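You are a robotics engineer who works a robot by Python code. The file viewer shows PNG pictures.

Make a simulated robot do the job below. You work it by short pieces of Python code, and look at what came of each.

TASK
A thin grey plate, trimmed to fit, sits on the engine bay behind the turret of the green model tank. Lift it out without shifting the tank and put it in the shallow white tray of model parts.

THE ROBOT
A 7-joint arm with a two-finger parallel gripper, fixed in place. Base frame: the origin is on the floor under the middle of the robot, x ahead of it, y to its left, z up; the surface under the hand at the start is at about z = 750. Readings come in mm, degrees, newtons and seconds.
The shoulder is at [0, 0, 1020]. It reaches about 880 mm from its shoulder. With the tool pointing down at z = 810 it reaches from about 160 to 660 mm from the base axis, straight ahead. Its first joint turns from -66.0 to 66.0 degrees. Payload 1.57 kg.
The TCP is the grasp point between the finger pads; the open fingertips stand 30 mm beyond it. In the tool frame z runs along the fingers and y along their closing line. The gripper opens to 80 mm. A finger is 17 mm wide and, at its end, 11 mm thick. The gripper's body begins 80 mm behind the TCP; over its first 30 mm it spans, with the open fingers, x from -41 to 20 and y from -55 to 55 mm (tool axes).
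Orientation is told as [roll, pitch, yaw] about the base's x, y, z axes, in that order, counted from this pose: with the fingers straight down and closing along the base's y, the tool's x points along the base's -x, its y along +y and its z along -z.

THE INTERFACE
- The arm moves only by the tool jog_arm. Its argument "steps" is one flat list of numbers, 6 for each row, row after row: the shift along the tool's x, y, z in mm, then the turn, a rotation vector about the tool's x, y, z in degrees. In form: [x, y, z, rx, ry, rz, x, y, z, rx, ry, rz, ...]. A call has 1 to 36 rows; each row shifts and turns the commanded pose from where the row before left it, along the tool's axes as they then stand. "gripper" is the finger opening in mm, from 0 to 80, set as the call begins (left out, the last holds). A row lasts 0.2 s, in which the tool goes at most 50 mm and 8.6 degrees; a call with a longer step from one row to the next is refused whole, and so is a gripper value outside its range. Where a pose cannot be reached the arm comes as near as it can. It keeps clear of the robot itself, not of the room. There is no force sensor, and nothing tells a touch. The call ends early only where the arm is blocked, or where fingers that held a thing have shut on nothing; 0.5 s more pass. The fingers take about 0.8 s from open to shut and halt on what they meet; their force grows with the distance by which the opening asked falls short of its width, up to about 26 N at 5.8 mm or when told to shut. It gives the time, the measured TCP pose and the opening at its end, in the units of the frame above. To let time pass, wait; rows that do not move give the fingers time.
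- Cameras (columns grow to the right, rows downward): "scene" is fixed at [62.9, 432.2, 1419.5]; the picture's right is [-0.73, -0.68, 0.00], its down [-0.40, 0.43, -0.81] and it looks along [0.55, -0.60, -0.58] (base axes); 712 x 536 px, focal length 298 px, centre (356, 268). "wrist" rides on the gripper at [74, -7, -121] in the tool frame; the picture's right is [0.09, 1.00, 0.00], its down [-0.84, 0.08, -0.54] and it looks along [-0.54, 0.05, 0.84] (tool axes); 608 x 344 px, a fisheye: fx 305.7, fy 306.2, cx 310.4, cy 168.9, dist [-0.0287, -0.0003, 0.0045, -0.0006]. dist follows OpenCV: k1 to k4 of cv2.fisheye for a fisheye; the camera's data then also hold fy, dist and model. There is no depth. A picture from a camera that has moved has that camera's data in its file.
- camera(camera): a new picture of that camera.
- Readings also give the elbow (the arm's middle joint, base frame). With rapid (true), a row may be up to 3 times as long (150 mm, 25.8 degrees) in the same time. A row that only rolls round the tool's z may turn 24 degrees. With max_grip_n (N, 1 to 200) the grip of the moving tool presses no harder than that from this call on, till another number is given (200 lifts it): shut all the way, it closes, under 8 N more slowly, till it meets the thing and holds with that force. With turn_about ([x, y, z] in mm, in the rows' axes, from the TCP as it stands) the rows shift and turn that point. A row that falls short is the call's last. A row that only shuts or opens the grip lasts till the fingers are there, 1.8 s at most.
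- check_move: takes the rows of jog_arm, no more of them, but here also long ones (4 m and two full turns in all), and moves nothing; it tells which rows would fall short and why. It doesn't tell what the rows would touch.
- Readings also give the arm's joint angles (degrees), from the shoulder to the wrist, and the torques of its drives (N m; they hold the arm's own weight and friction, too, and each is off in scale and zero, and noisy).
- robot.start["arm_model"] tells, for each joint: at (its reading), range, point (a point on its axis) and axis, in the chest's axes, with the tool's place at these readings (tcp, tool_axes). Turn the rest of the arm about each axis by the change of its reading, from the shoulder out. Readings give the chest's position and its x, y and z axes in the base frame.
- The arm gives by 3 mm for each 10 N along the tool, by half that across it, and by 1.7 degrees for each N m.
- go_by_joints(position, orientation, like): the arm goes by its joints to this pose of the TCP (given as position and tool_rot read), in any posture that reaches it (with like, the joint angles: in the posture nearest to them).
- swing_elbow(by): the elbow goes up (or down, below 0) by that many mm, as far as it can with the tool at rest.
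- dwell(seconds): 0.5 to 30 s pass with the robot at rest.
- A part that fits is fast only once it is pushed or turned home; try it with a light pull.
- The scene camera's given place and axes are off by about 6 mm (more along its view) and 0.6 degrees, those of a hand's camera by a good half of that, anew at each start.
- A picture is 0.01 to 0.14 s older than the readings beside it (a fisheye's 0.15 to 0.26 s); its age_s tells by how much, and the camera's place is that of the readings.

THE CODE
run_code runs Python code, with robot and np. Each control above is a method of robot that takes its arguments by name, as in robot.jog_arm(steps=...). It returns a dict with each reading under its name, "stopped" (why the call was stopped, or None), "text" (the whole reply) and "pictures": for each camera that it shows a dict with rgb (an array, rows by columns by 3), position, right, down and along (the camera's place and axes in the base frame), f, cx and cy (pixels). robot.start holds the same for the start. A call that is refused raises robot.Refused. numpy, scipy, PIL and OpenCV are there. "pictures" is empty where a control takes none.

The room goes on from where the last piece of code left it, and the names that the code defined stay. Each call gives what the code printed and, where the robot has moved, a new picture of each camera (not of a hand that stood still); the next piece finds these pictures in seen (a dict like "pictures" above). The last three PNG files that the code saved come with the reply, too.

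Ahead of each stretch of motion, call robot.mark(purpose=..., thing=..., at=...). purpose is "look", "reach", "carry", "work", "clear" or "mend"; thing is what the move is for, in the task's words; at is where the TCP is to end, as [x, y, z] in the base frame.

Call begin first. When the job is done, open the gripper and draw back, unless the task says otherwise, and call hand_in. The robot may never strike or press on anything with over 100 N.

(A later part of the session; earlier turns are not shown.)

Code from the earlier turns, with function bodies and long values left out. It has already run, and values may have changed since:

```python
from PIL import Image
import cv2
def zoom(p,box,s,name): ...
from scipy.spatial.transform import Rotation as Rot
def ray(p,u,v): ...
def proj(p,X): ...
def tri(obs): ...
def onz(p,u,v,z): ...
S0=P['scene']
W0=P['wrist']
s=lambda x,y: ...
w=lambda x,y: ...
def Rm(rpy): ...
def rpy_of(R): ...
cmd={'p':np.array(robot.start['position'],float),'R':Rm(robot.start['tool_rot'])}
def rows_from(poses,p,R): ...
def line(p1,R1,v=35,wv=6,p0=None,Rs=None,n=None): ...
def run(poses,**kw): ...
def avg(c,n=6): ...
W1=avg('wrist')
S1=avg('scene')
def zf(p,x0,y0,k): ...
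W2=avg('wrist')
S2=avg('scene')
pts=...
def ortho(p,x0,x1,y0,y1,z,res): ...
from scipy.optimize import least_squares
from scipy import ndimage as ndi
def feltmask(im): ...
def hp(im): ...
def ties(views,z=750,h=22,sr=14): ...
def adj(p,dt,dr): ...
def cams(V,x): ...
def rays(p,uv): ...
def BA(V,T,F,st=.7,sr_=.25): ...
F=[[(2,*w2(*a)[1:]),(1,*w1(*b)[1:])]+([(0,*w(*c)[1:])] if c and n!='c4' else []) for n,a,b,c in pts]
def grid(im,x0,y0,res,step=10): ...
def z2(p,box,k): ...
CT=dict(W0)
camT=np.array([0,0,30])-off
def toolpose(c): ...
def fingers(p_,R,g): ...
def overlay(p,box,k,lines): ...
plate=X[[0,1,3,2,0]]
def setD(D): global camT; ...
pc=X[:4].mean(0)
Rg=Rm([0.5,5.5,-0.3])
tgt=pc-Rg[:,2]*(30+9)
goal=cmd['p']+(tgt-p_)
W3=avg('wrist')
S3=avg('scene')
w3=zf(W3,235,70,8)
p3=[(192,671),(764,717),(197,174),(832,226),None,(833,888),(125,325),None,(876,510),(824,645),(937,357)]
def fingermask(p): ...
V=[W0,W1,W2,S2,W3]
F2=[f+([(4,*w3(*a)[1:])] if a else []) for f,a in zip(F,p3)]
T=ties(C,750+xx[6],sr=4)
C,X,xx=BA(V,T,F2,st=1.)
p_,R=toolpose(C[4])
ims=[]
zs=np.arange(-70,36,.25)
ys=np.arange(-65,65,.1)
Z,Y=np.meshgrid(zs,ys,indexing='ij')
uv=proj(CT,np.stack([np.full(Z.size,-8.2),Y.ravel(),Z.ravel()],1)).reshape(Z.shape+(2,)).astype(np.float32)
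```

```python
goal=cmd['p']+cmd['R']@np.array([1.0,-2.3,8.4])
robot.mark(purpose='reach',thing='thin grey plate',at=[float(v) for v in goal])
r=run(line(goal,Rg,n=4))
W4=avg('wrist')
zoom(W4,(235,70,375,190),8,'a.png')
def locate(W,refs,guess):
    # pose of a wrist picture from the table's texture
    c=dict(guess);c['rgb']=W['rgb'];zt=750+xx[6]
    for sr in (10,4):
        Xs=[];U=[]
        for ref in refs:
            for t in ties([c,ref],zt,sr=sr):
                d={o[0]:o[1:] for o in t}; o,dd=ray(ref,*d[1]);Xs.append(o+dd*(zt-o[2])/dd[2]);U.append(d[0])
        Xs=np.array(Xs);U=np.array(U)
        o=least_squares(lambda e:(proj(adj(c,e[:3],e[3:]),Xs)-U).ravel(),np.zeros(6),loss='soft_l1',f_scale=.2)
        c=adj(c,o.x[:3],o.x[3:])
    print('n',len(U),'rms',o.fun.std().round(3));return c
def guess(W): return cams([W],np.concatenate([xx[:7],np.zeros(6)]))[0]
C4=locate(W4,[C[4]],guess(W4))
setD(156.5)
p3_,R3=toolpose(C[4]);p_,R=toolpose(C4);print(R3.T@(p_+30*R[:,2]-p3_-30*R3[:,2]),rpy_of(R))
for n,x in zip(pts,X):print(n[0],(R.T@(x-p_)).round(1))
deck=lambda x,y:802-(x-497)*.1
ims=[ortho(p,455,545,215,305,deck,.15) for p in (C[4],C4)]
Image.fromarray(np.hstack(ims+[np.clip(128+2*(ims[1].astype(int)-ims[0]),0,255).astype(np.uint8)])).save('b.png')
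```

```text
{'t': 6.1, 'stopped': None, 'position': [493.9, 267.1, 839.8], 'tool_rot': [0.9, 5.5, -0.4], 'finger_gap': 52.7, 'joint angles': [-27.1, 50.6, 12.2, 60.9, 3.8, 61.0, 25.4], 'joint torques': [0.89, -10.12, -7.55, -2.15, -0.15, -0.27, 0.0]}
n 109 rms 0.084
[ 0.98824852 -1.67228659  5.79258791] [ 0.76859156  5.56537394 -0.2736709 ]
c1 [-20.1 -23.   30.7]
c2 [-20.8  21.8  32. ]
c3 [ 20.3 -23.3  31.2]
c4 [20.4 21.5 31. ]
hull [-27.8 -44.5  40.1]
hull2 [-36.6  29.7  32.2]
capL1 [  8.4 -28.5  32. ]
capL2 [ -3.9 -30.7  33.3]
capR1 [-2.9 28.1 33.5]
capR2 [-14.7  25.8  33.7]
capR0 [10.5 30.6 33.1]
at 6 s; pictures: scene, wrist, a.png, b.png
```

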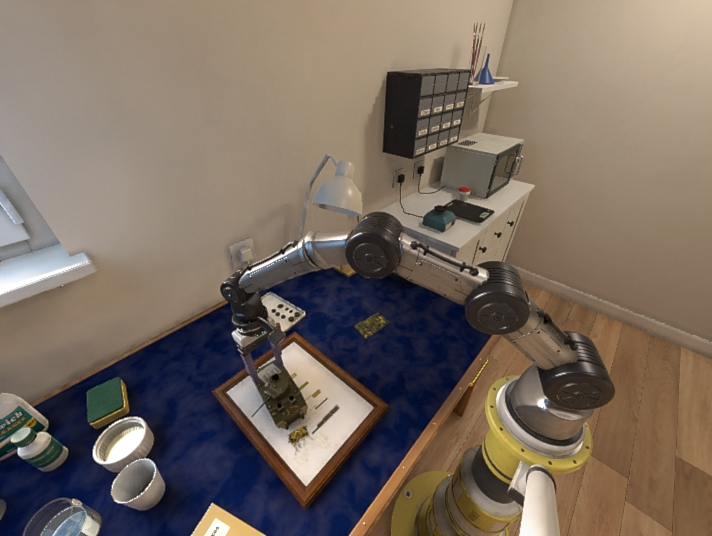

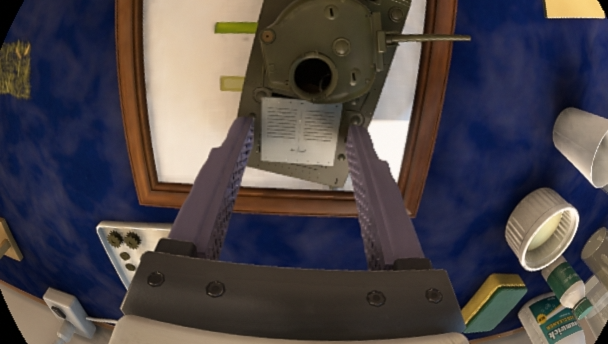

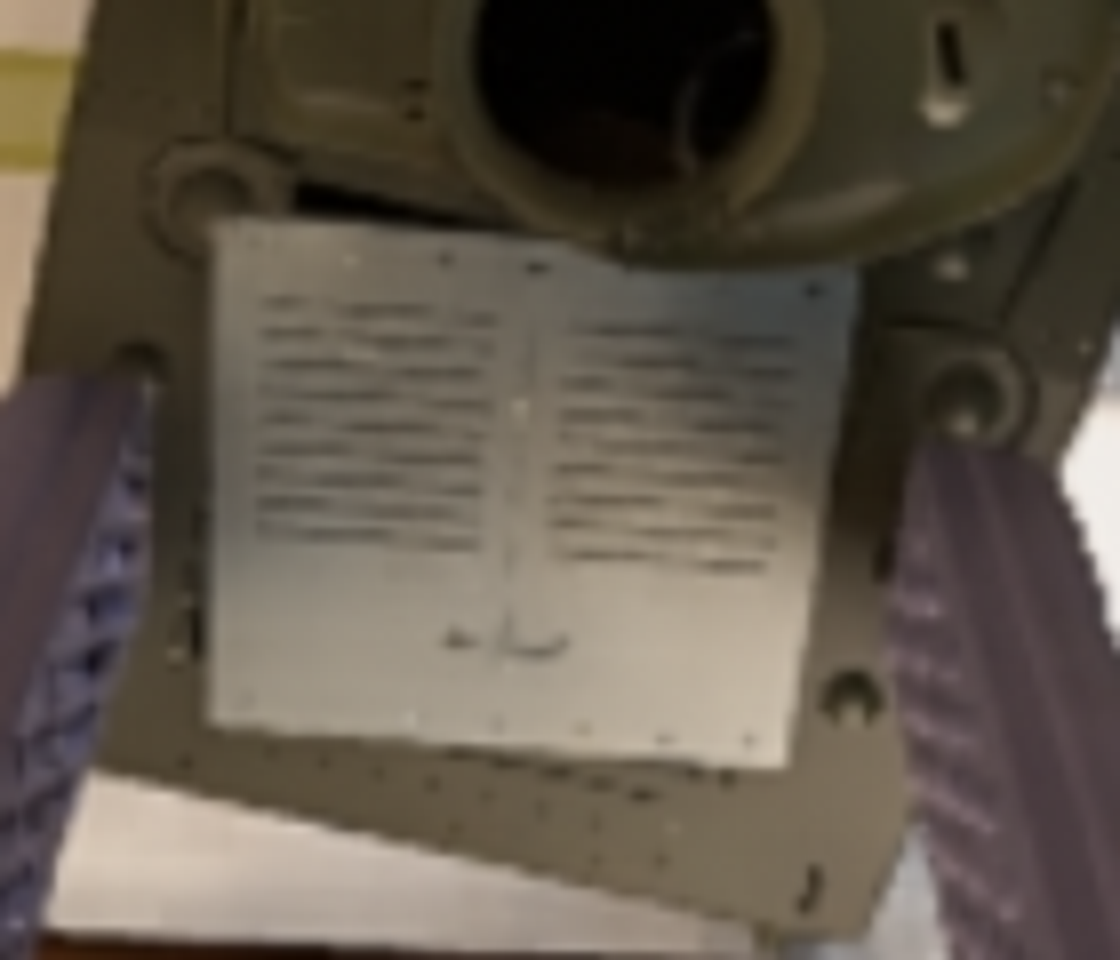

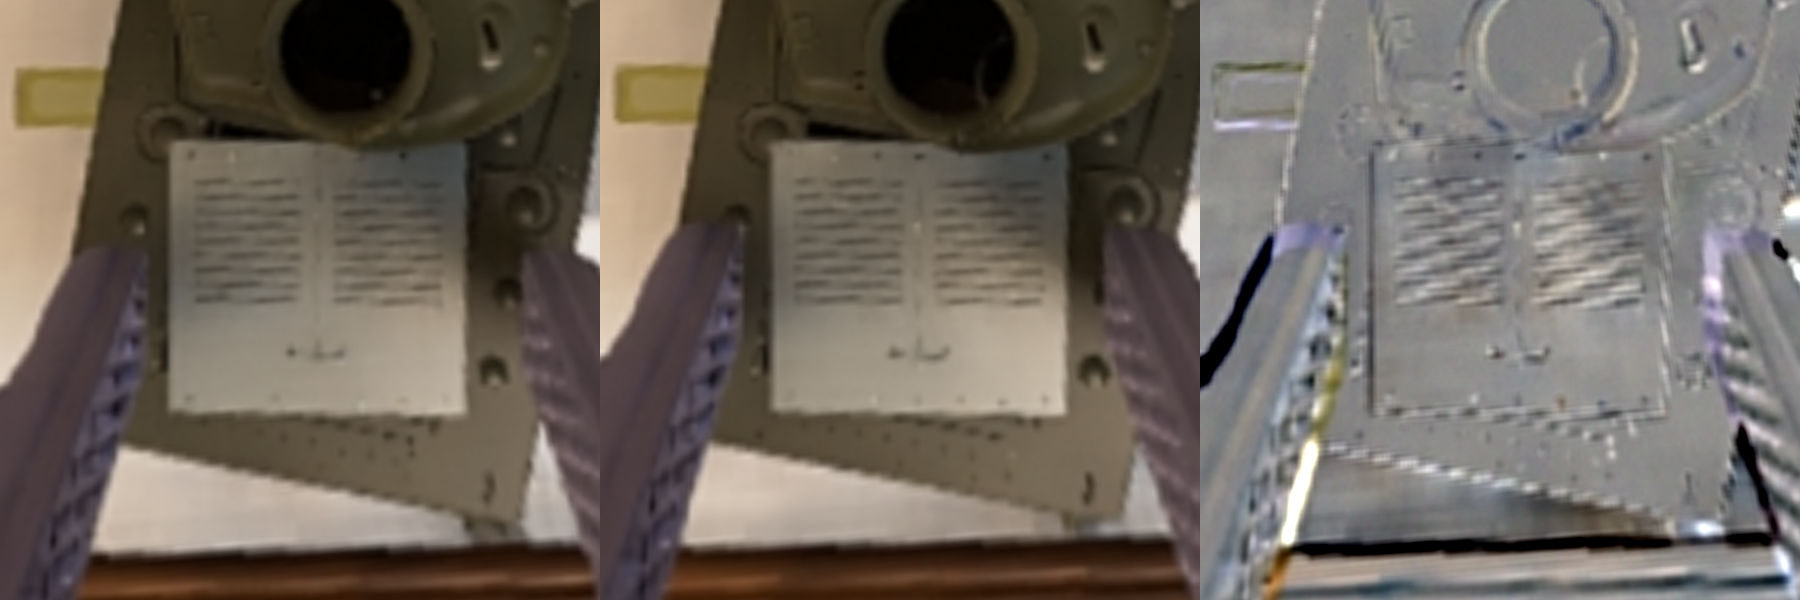

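```python
goal=cmd['p']+cmd['R']@np.array([0,0,-1.6])
robot.mark(purpose='reach',thing='thin grey plate',at=[float(v) for v in goal])
r=run(line(goal,Rg,n=1))
W5=avg('wrist')
zoom(W5,(235,70,375,190),8,'a.png')
C5=locate(W5,[C[4]],guess(W5))
p_,R=toolpose(C5);print(R3.T@(p_+30*R[:,2]-p3_-30*R3[:,2]),rpy_of(R))
for n,x in zip(pts[:4],X):print(n[0],(R.T@(x-p_)).round(1))
ims=[ortho(p,455,545,215,305,deck,.15) for p in (C[4],C5)]
Image.fromarray(np.hstack(ims+[np.clip(128+2*(ims[1].astype(int)-ims[0]),0,255).astype(np.uint8)])).save('b.png')
```

```text
{'t': 6.5, 'stopped': None, 'position': [493.9, 266.9, 839.8], 'tool_rot': [0.9, 5.5, -0.4], 'finger_gap': 53.4, 'joint angles': [-27.0, 50.6, 12.2, 60.9, 3.8, 61.0, 25.3], 'joint torques': [0.3, -11.48, -8.75, -2.68, -0.27, 0.44, 0.02]}
n 109 rms 0.069
[ 1.00306848 -1.77970064  5.92863872] [ 0.99285407  5.58532914 -0.24685977]
c1 [-20.1 -22.9  30.5]
c2 [-20.8  21.9  31.9]
c3 [ 20.3 -23.2  31. ]
c4 [20.4 21.6 30.9]
at 7 s; pictures: scene, wrist, a.png, b.png
```

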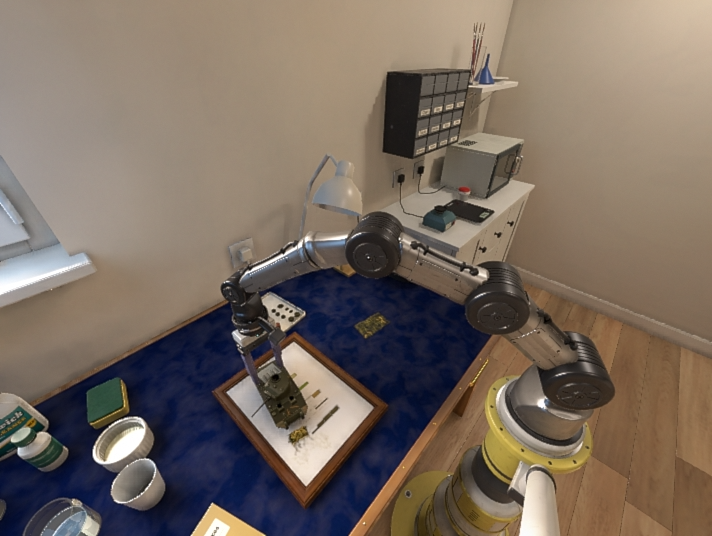

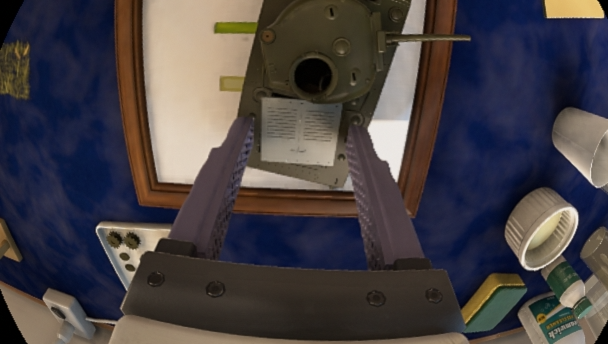

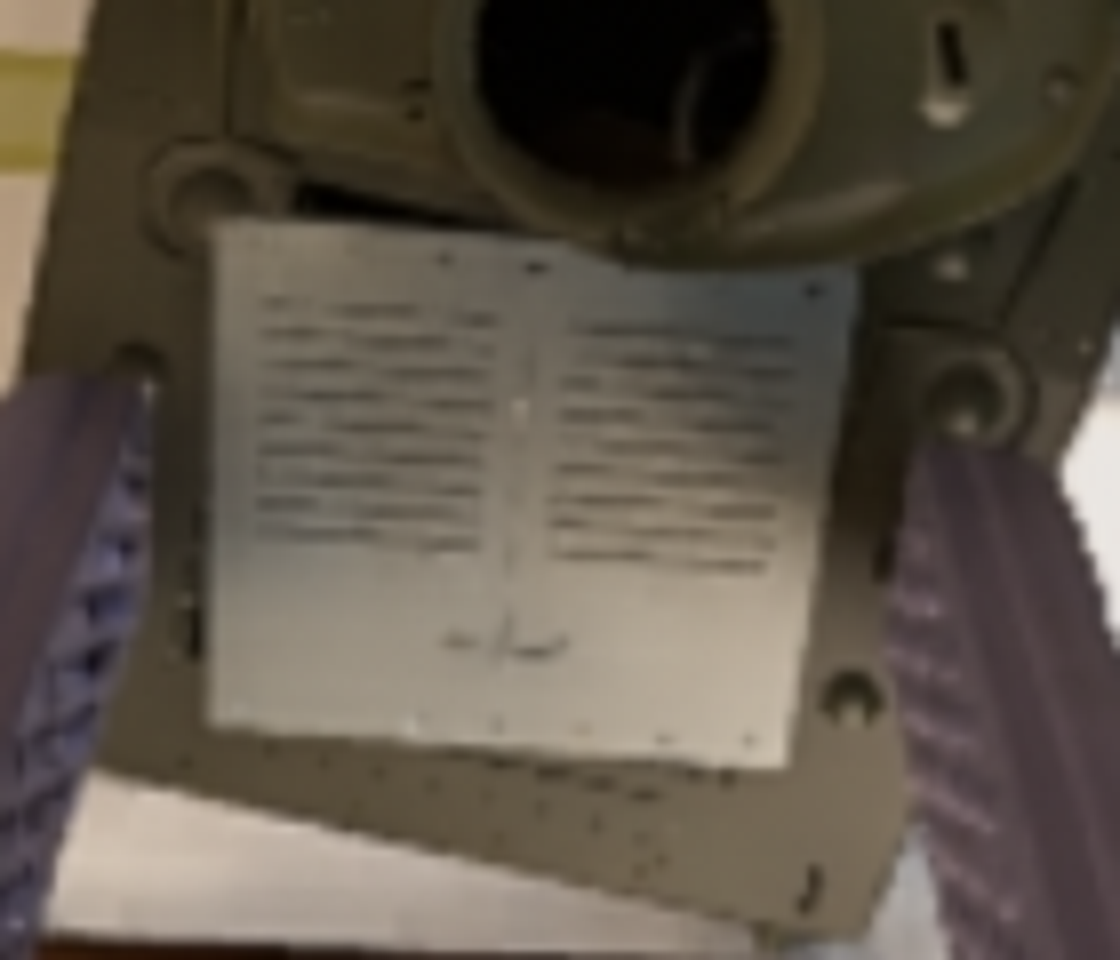

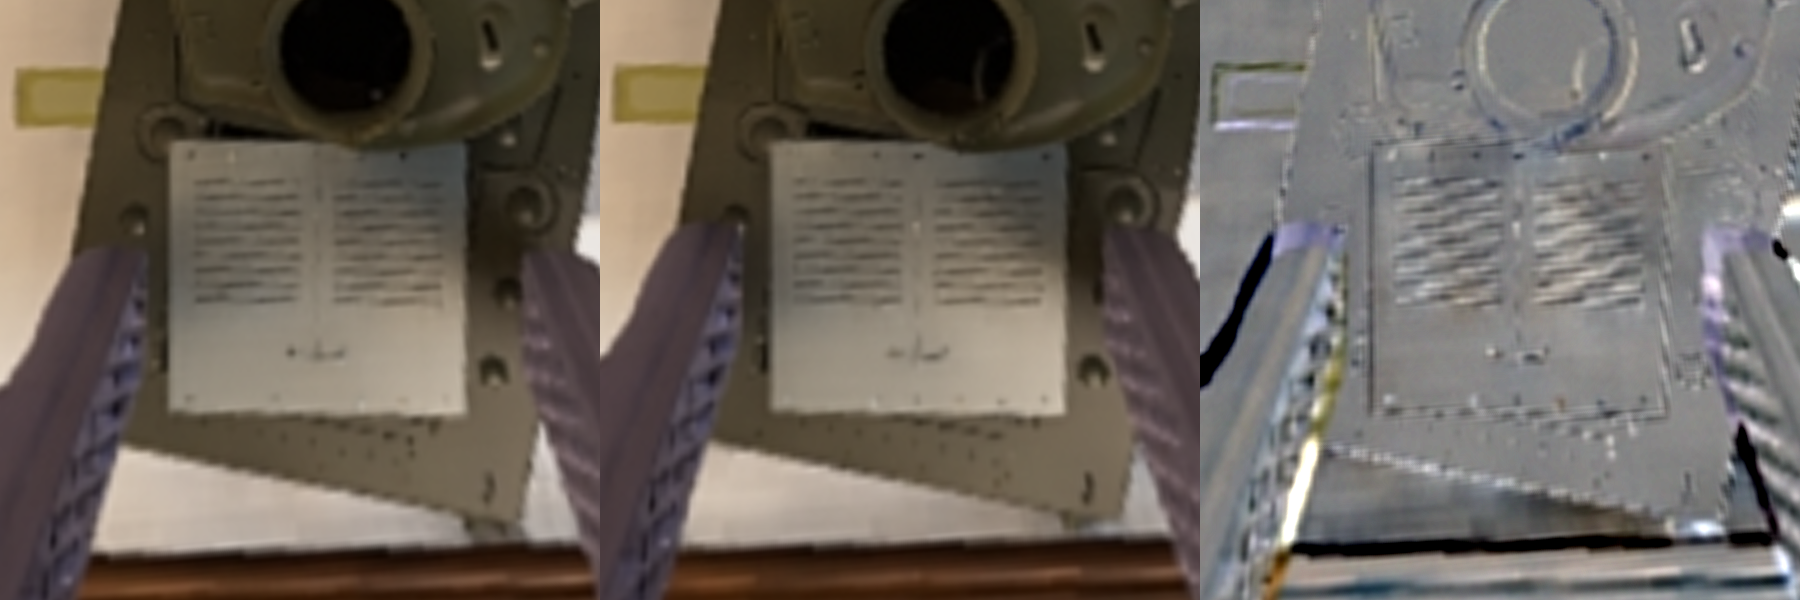

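```python
goal=cmd['p']+cmd['R']@np.array([0,0,-1.1])
robot.mark(purpose='reach',thing='thin grey plate',at=[float(v) for v in goal])
r=run(line(goal,Rg,n=1))
W6=avg('wrist')
C6=locate(W6,[C[4]],guess(W6))
p_,R=toolpose(C6);print(R3.T@(p_+30*R[:,2]-p3_-30*R3[:,2]),rpy_of(R))
def shift(A,B,box):
    g=lambda W:cv2.GaussianBlur(cv2.cvtColor(W['rgb'],cv2.COLOR_RGB2GRAY).astype(np.float32),(0,0),1)[box[1]:box[3],box[0]:box[2]]
    return cv2.findTransformECC(g(A),g(B),np.eye(2,3,dtype=np.float32),cv2.MOTION_TRANSLATION)[1][:,2].round(2)
for A,B in((W4,W5),(W5,W6)): print('plate',shift(A,B,(256,85,345,175)),'turret',shift(A,B,(265,10,385,95)),'paper',shift(A,B,(205,15,238,100)))
```

```text
{'t': 6.9, 'stopped': None, 'position': [492.2, 264.6, 839.8], 'tool_rot': [0.8, 5.7, -0.4], 'finger_gap': 53.0, 'joint angles': [-27.0, 50.5, 12.2, 61.0, 3.7, 61.1, 25.5], 'joint torques': [0.04, -12.04, -8.75, -3.01, -0.17, 0.32, 0.0]}
n 109 rms 0.073
[ 1.06486009 -1.96406952  5.86052351] [ 0.86870212  5.58577678 -0.31626111]
plate [-0.06  0.08] turret [ 0.08 -0.01] paper [-0.18  0.03]
plate [ 0.11 -0.04] turret [-0.06  0.01] paper [0.52 0.21]
at 7 s; pictures: scene, wrist
```

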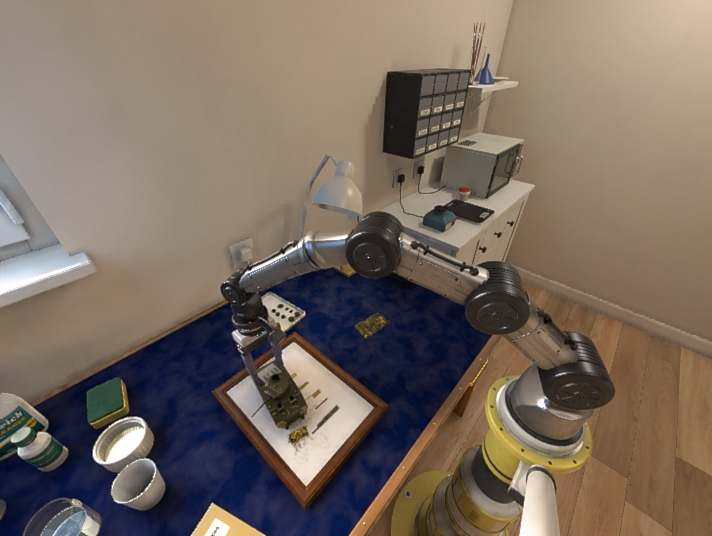

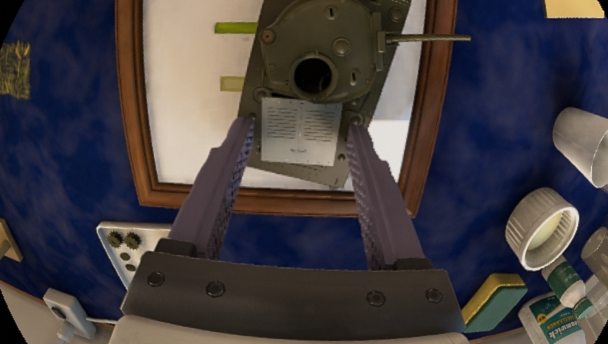

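```python
goal=cmd['p']+cmd['R']@np.array([0,0,-0.8])
r=run(line(goal,Rg,n=1))
W7=avg('wrist')
C7=locate(W7,[C[4]],guess(W7))
p_,R=toolpose(C7);print(R3.T@(p_+30*R[:,2]-p3_-30*R3[:,2]),rpy_of(R))
print('plate',shift(W6,W7,(256,85,345,175)),'turret',shift(W6,W7,(265,10,385,95)))
```

```text
{'t': 7.5, 'stopped': None, 'position': [492.5, 265.9, 840.1], 'tool_rot': [0.4, 5.7, -0.3], 'finger_gap': 53.0, 'joint angles': [-27.1, 50.6, 12.1, 60.8, 3.5, 61.4, 25.6], 'joint torques': [-0.14, -12.03, -9.9, -3.89, -0.08, 0.23, 0.03]}
n 109 rms 0.058
[ 2.16697811 -2.93205913  5.52822426] [ 0.60593952  5.75265011 -0.32339174]
plate [1.49 1.42] turret [2.02 2.05]
at 7 s; pictures: scene, wrist
```

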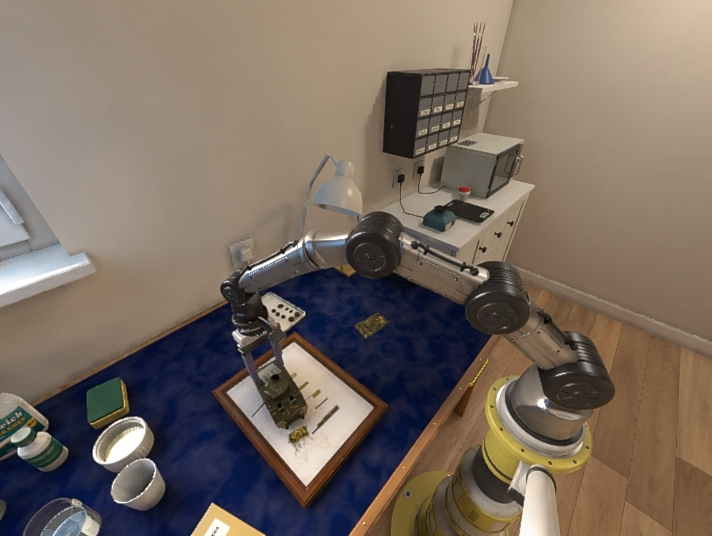

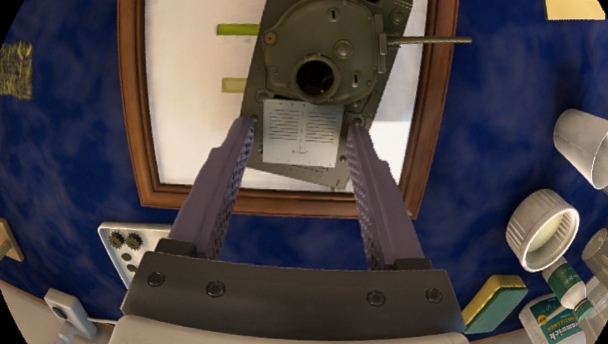

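```python
r=run([(cmd['p'],cmd['R'])],gripper=0,max_grip_n=6)
W8=avg('wrist')
zoom(W8,(235,70,375,190),8,'a.png')
C8=locate(W8,[C[4]],guess(W8))
p_,R=toolpose(C8);print(R3.T@(p_+30*R[:,2]-p3_-30*R3[:,2]),rpy_of(R))
ims=[ortho(p,455,545,215,305,deck,.15) for p in (C7,C8)]
Image.fromarray(np.hstack(ims+[np.clip(128+2*(ims[1].astype(int)-ims[0]),0,255).astype(np.uint8)])).save('b.png')
```

```text
{'t': 8.4, 'stopped': None, 'position': [492.4, 266.0, 840.1], 'tool_rot': [0.4, 5.7, -0.3], 'finger_gap': 43.6, 'joint angles': [-27.1, 50.6, 12.1, 60.8, 3.5, 61.4, 25.6], 'joint torques': [0.11, -12.4, -9.65, -3.69, 0.0, 0.11, 0.0]}
n 111 rms 0.057
[ 1.82034532 -2.36074994  4.84339895] [ 0.57344575  5.71544147 -0.27711907]
at 8 s; pictures: scene, wrist, a.png, b.png
```

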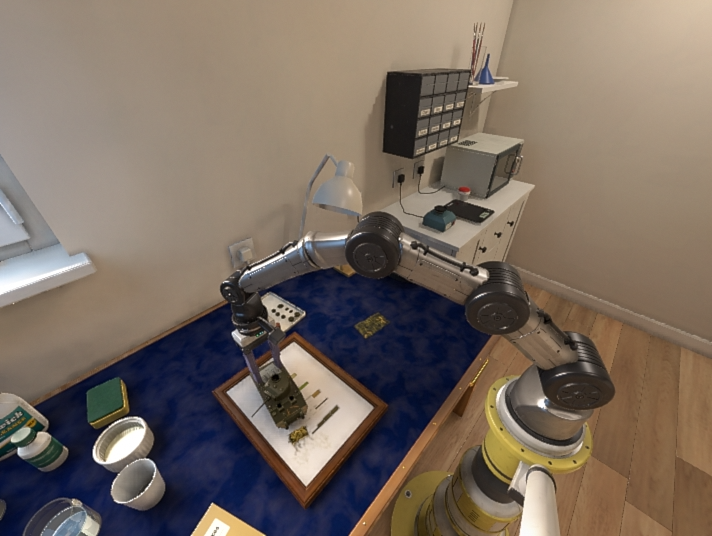

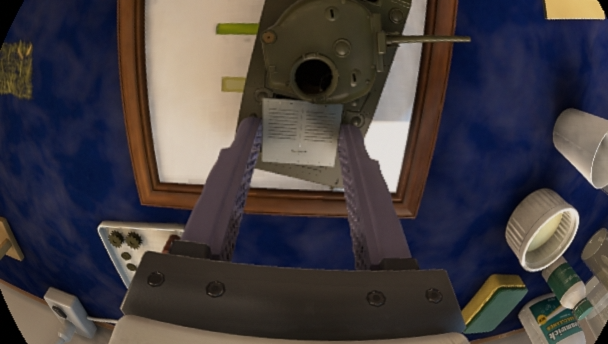

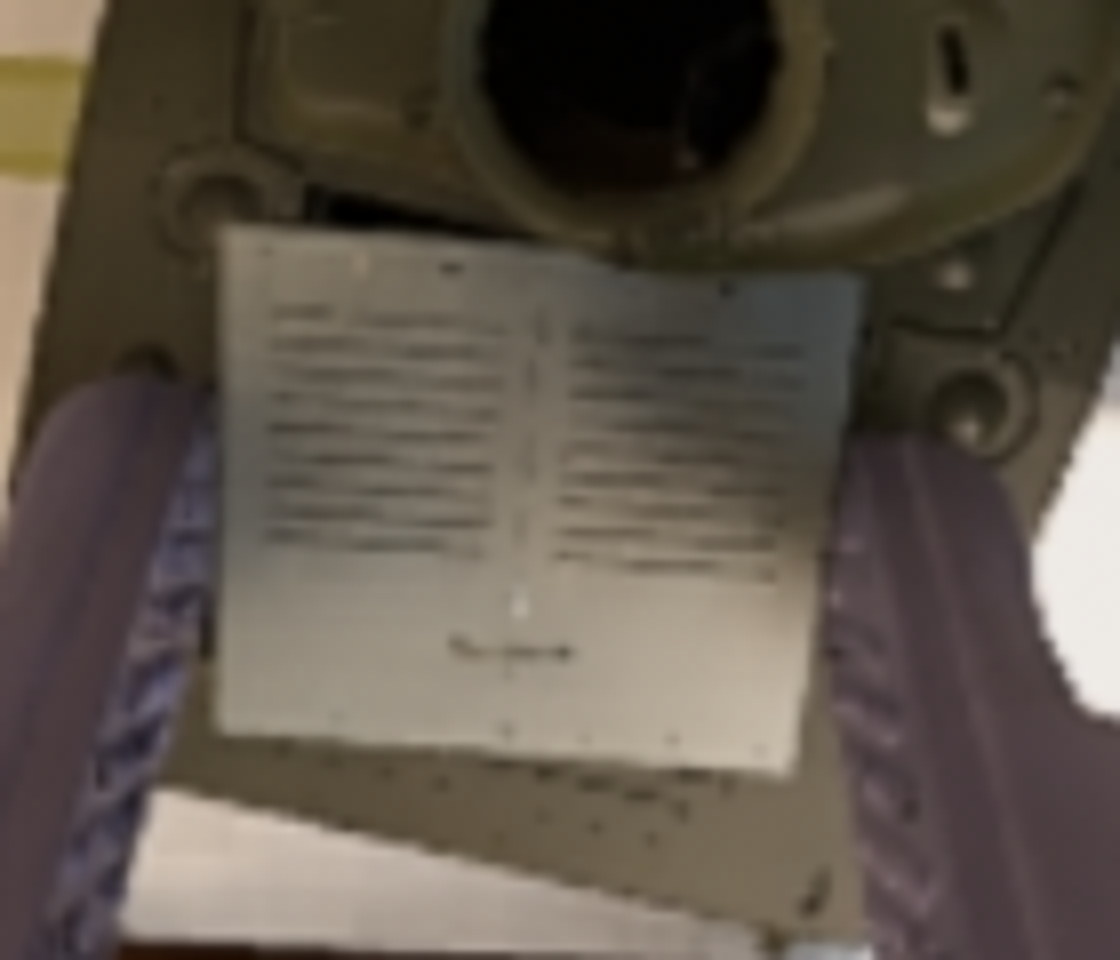

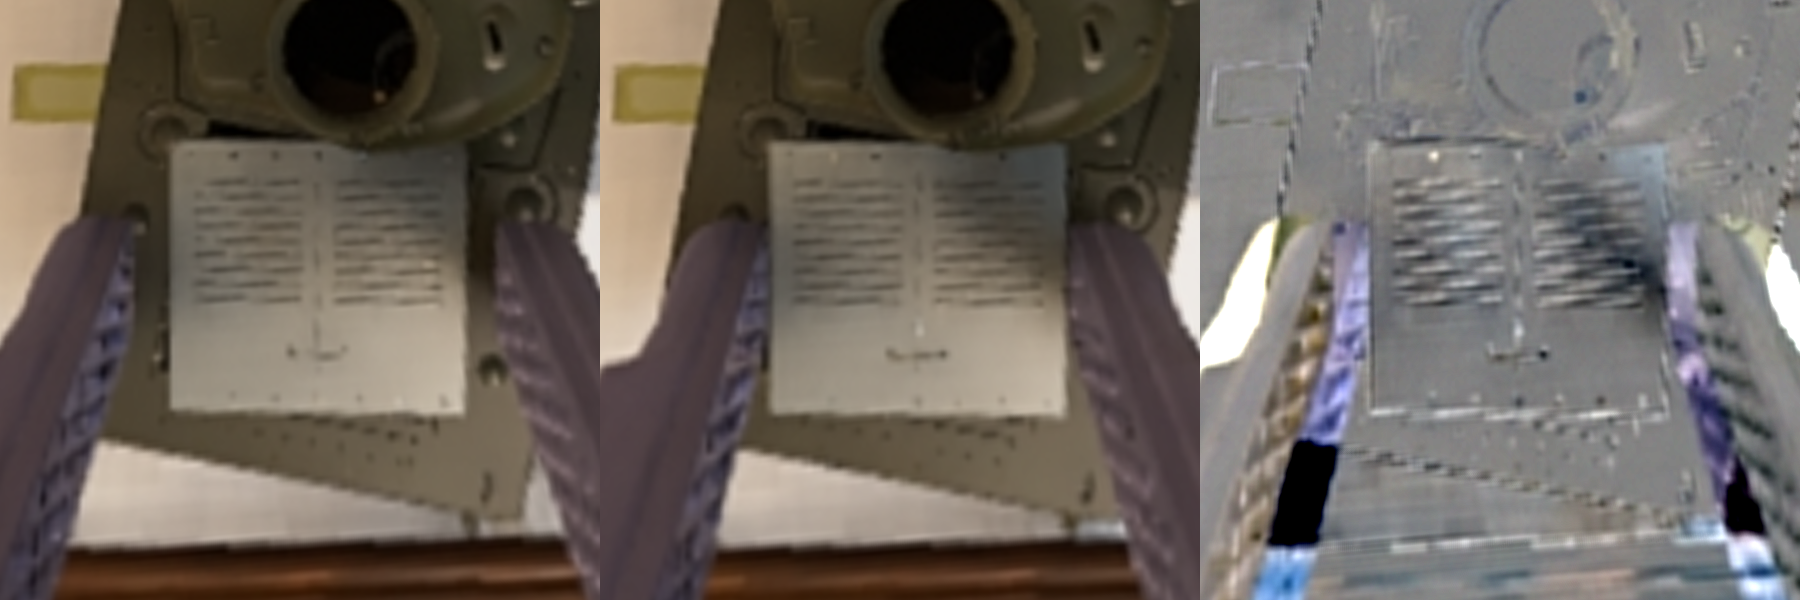

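```python
b=cmd['p'].copy()
ps=[(b+Rg@np.array(d),Rg) for d in ([-.2,0,-1.5],[-1,0,-4],[-2.5,0,-8],[-4.5,0,-14],[-7,0,-22],[-9.5,-1,-30],[-11,-2,-35])]
robot.mark(purpose='carry',thing='thin grey plate',at=[740,100,786])
r=run(ps)
W9=avg('wrist');S9=avg('scene')
zoom(W9,(225,20,385,190),6,'a.png')
zoom(S9,(225,325,305,415),10,'b.png')
print(shift(W8,W9,(266,106,332,158)))
```

```text
{'t': 10.2, 'stopped': None, 'position': [506.0, 262.8, 873.6], 'tool_rot': [0.4, 5.7, -0.3], 'finger_gap': 43.6, 'joint angles': [-26.2, 51.2, 9.1, 57.0, 3.3, 67.6, 25.2], 'joint torques': [0.45, -13.07, -9.57, -3.41, -0.02, 0.05, -0.06]}
[1.31 2.05]
at 10 s; pictures: scene, wrist, a.png, b.png
```

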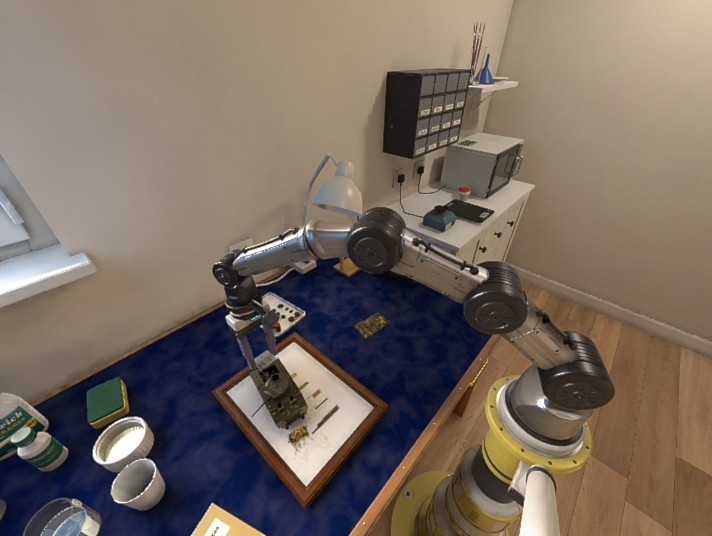

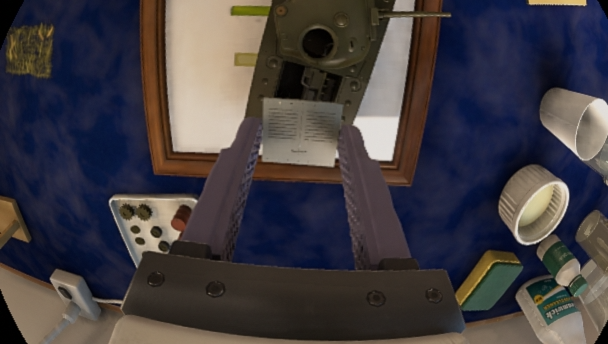

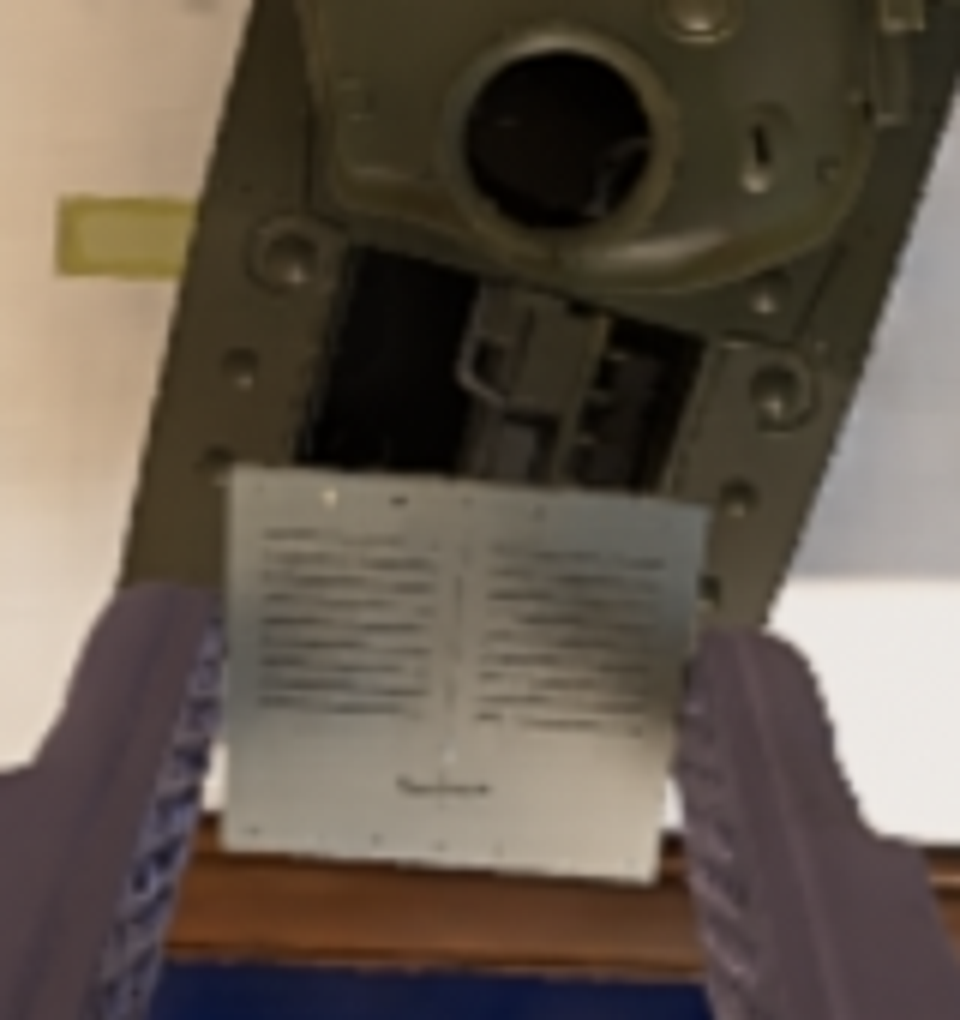

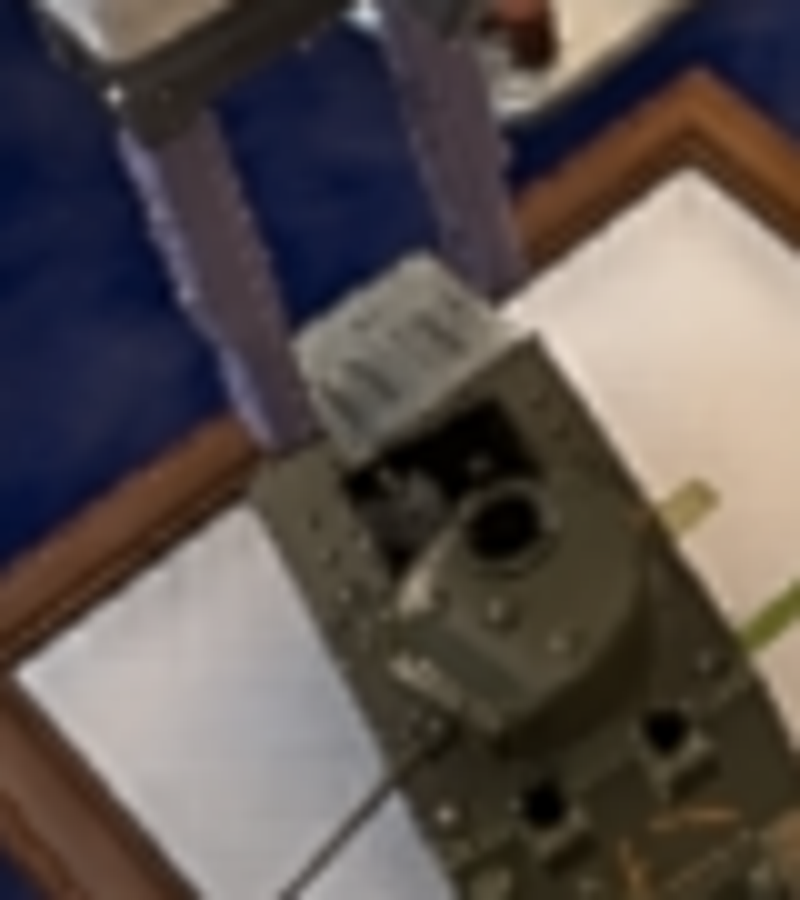

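```python
setD(159.5)
C9=locate(W9,[C[4],C[2]],guess(W9))
p_,R=toolpose(C9); offs=cmd['p']-p_; print(p_,offs,rpy_of(R))
w9=zf(CT,225,20,6)
PL=np.array([onz(*w9(*a),28.8) for a in((230,465),(712,508),(657,884),(224,848))]);print(PL)
l2=zf(C[2],0,234,6)
print([onz(*l2(*a),740.3) for a in((395,88),(540,122),(655,315))])
for y in(-50,-110,-170):
    o,d=ray(C[3],337,208);t=(y-o[1])/d[1];print('shade',(o+d*t).round(),'r',25/298*t)
Sx=dict(C[3]);Sx['rgb']=S0['rgb']
ims=[grid(ortho(p,690,830,40,180,742.5,.2),690,40,.2,10) for p in (C[1],Sx)]
Image.fromarray(np.hstack(ims)).save('a.png')
for t in (22,24,25,26,28):
    R=Rm([0,-t,6]); q=np.array([755,98,753.])-30*R[:,2]+offs
    print(t,q.round(),robot.check_move(steps=rows_from([(q,R)],cmd['p'],cmd['R']))['text'])
```

```text
n 230 rms 0.073
[514.86126468 260.21621871 864.1424544 ] [-8.10547112  3.87738145 11.53526942] [ 0.59202193  5.70348732 -0.25401851]
[[ 21.5 -22.2  28.8]
 [ 21.1  22.2  28.8]
 [-20.   22.4  28.8]
 [-19.6 -22.   28.8]]
[array([ 811.6, -154.1,  740.3]), array([807.3, -87.9, 740.3]), array([900.1, -85.6, 740.3])]
shade [ 571.  -50. 1094.] r 65.17516225244599
shade [ 634. -110. 1054.] r 73.20248533258723
shade [ 697. -170. 1014.] r 81.22980841272847
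22 [736. 101. 792.] every row is in reach
24 [735. 101. 792.] every row is in reach
25 [734. 101. 792.] every row is in reach
26 [734. 101. 791.] every row is in reach
28 [733. 100. 791.] every row is in reach
at 10 s; pictures: scene, wrist, a.png
```

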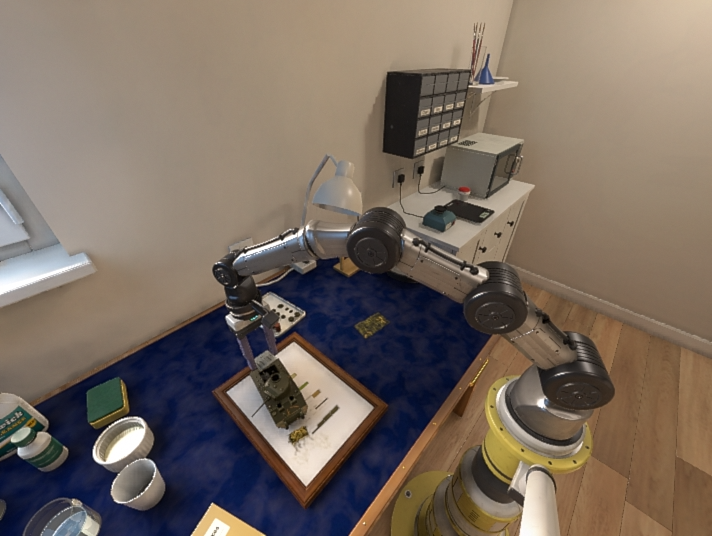

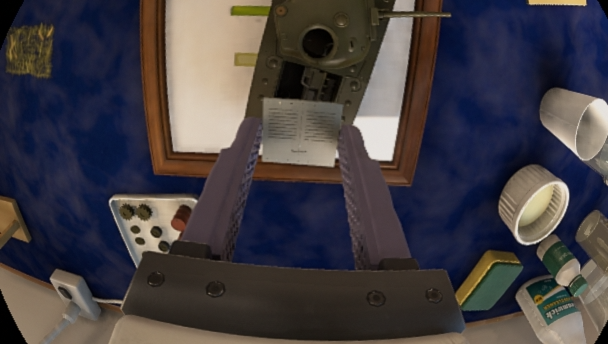

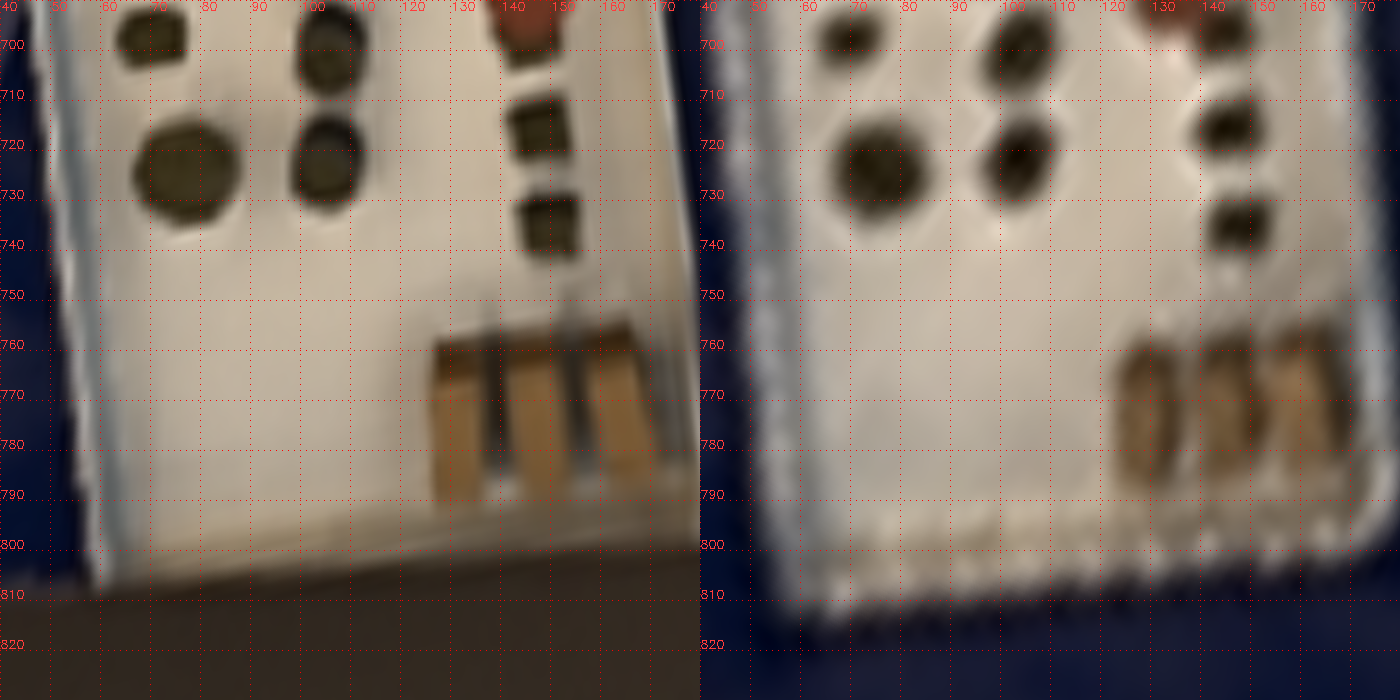

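```python
Rp=Rm([0,-25,6])
tipP=np.array([759.5,96,752.5])
place=tipP-30*Rp[:,2]+offs
hov=place+[-2,0,16]
p0=cmd['p'].copy();Rs=cmd['R'];rv=Rot.from_matrix(Rs.T@Rp).as_rotvec()
c1=p0+[70,-50,8];c2=hov+[-40,28,62]
n=17;ps=[]
for i in range(1,n+1):
    t=i/n;u=.25*t+.75*(3*t*t-2*t**3)
    ps.append(((1-u)**3*p0+3*u*(1-u)**2*c1+3*u*u*(1-u)*c2+u**3*hov,Rs@Rot.from_rotvec(rv*(1-(1-u)**1.5)).as_matrix()))
rows=rows_from(ps,cmd['p'],cmd['R']);a=np.array(rows).reshape(-1,6)
print(np.linalg.norm(a[:,:3],axis=1).round(),np.linalg.norm(a[:,3:],axis=1).max())
ck=robot.check_move(steps=rows)['text'];print(ck)
if 'every row is in reach' in ck:
    robot.mark(purpose='carry',thing='thin grey plate',at=[float(v) for v in place])
    r=run(ps)
    W10=avg('wrist');S10=avg('scene')
    zoom(W10,(205,20,405,200),6,'a.png')
    zoom(S10,(230,260,330,345),10,'b.png')
```

```text
[ 6. 10. 14. 17. 21. 23. 26. 27. 27. 26. 24. 21. 18. 15. 12.  9.  5.] 2.922090789418098
every row is in reach
{'t': 14.0, 'stopped': None, 'position': [735.6, 99.5, 807.0], 'tool_rot': [0.1, -25.2, 5.8], 'finger_gap': 43.6, 'joint angles': [-7.8, 75.2, 3.3, 31.0, -1.0, 45.4, 2.5], 'joint torques': [0.62, -15.47, -10.65, -4.06, -0.02, -0.51, -0.02]}
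at 14 s; pictures: scene, wrist, a.png, b.png
```

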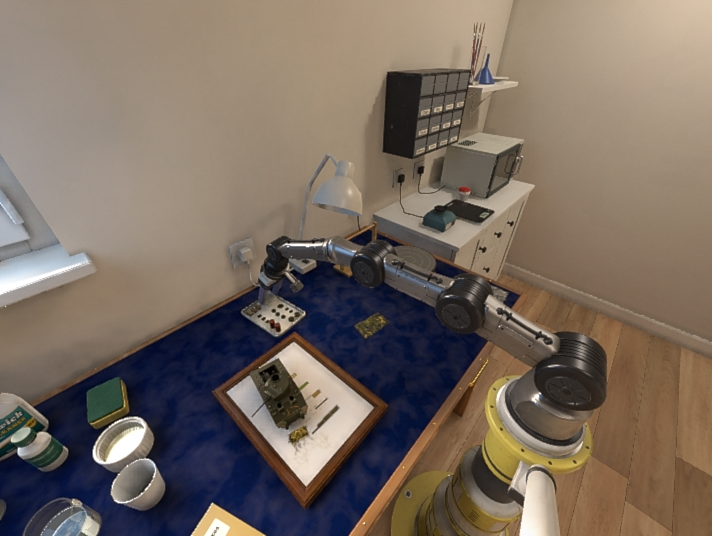

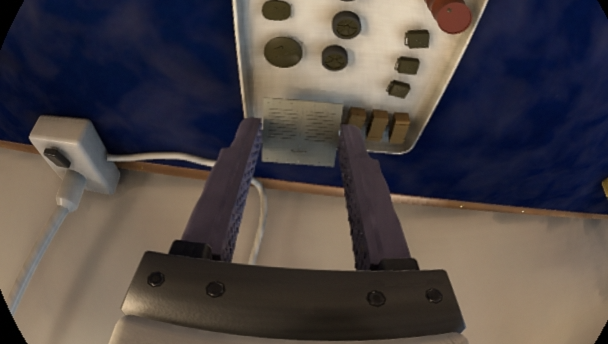

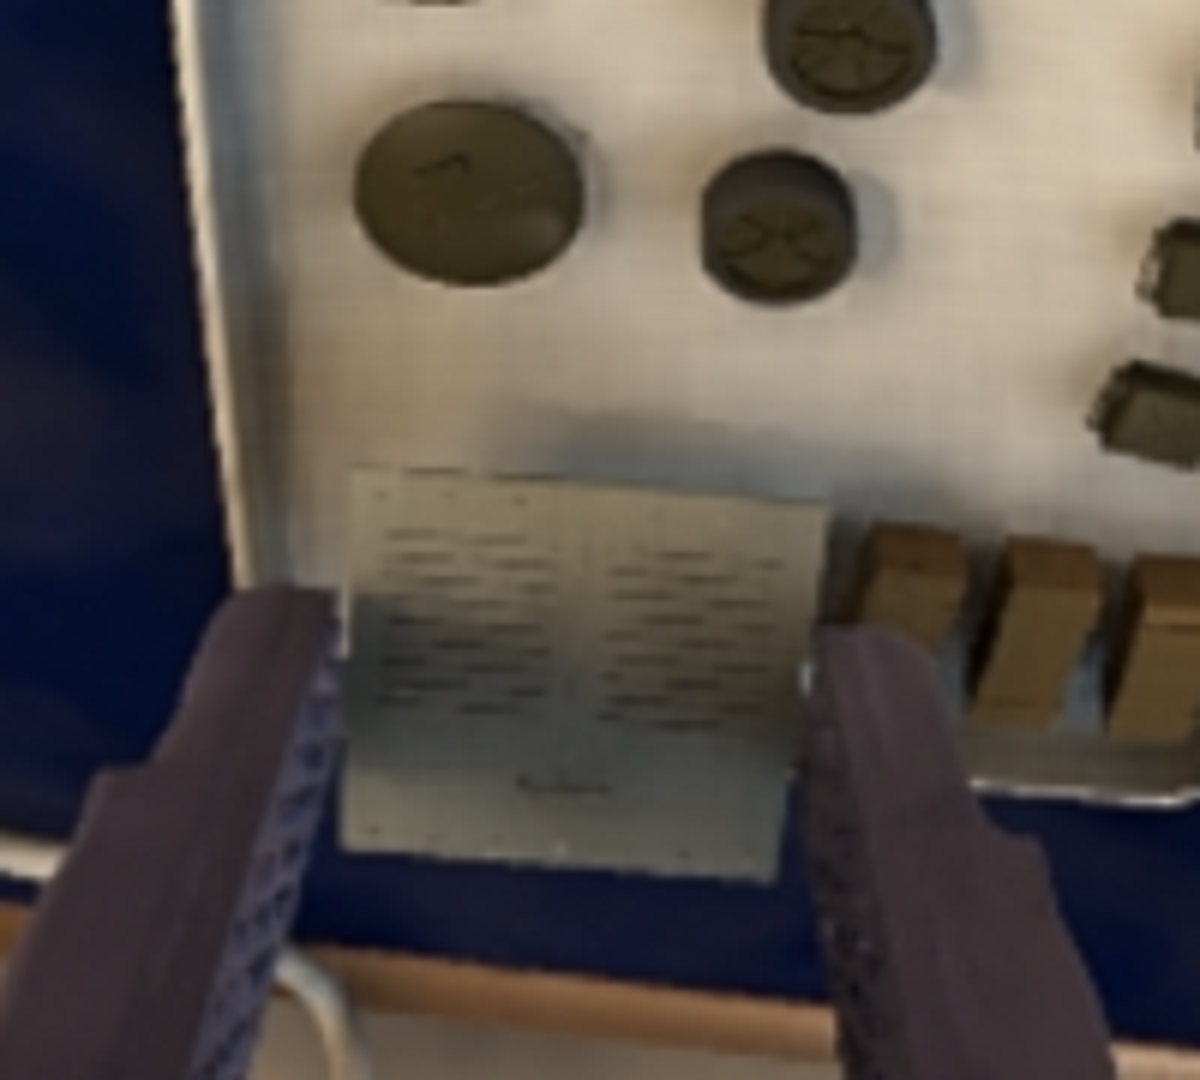

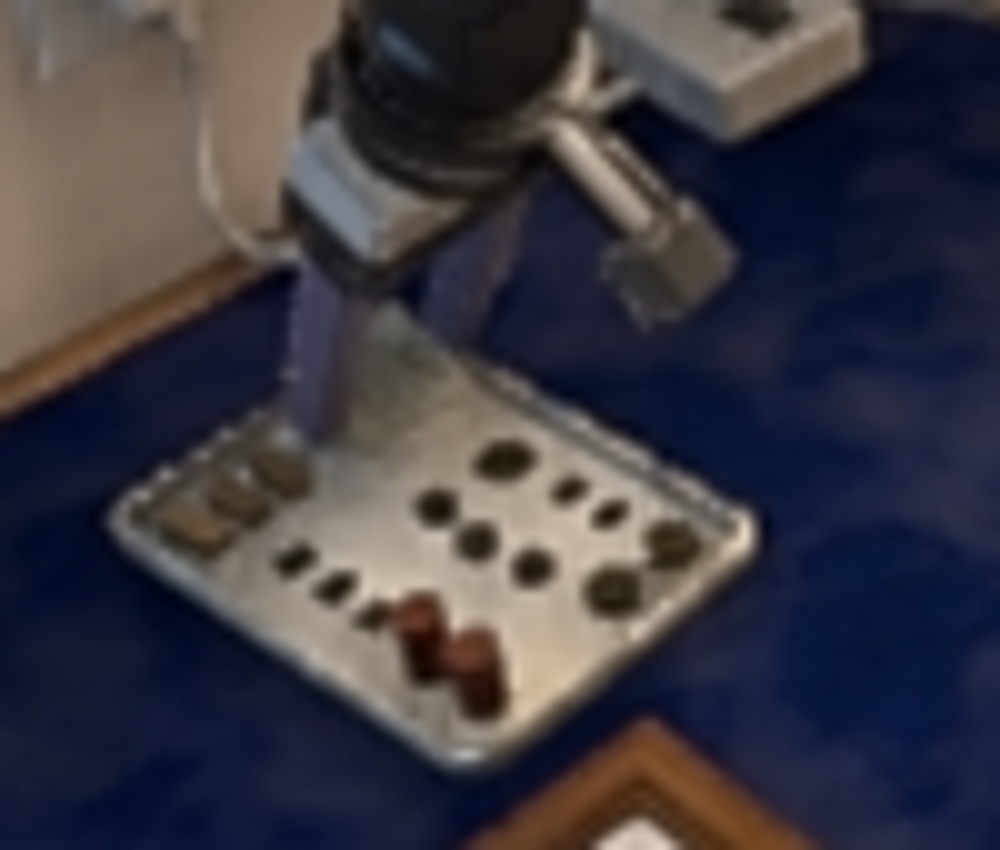

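```python
C10=locate(W10,[C[0],C[1],C[2],C[4],Sx],guess(W10))
p_,R=toolpose(C10);print(p_,rpy_of(R),cmd['p']-p_, toolpose(guess(W10))[0])
PW=(PL+[0,0,2])@R.T+p_;print(PW.round(1))
for L in fingers(p_,R,45)[1::2]:print(L.round(1))
wa=zf(C10,205,20,6);tb=zf(C[1],195,160,8)
for n,a,b in(('hatch',(469,192),(251,540)),('crate top near-left',(870,565),(508,734)),('crate bottom near-left',(878,522),(512,706)),('crate2 bottom right',(1097,545),(640,713)),('crate2 top far-left',(972,722),(590,817))):
    print(n,tri([wa(*a),tb(*b)]))
ims=[grid(ortho(p,690,830,40,180,742.5,.2),690,40,.2,10) for p in (C[1],C10)]
for im in ims:
    for L in [PW]+fingers(p_,R,51)[1::2]:
        cv2.polylines(im,[np.stack([(L[:,1]-40)/.2,(L[:,0]-690)/.2],1).round().astype(np.int32)],True,(0,255,0),1)
Image.fromarray(np.hstack(ims)).save('a.png')
```

```text
n 149 rms 0.284
[744.92935496  94.05504715 799.13609391] [  0.20120038 -25.20891303   5.96158255] [-8.14391952  4.49706518  8.08840912] [746.36392281  94.95538212 801.67193128]
[[741.   71.4 762. ]
 [736.6 115.6 762.4]
 [773.6 119.7 779.9]
 [777.9  75.5 779.5]]
[[752.8  72.4 768.5]
 [753.6  64.4 768.5]
 [768.   65.9 775.3]
 [767.2  73.9 775.3]]
[[748.1 117.1 768.7]
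 [747.2 125.1 768.7]
 [761.6 126.6 775.5]
 [762.5 118.6 775.5]]
hatch (array([720. ,  78.3, 746.7]), [0.2, 0.2])
crate top near-left (array([759.2, 127. , 748.6]), [0.5, 0.5])
crate bottom near-left (array([756. , 127.1, 744.7]), [0.2, 0.2])
crate2 bottom right (array([751.8, 151.2, 746. ]), [0.2, 0.2])
crate2 top far-left (array([775.5, 144. , 753.8]), [0.3, 0.3])
at 14 s; pictures: a.png
```

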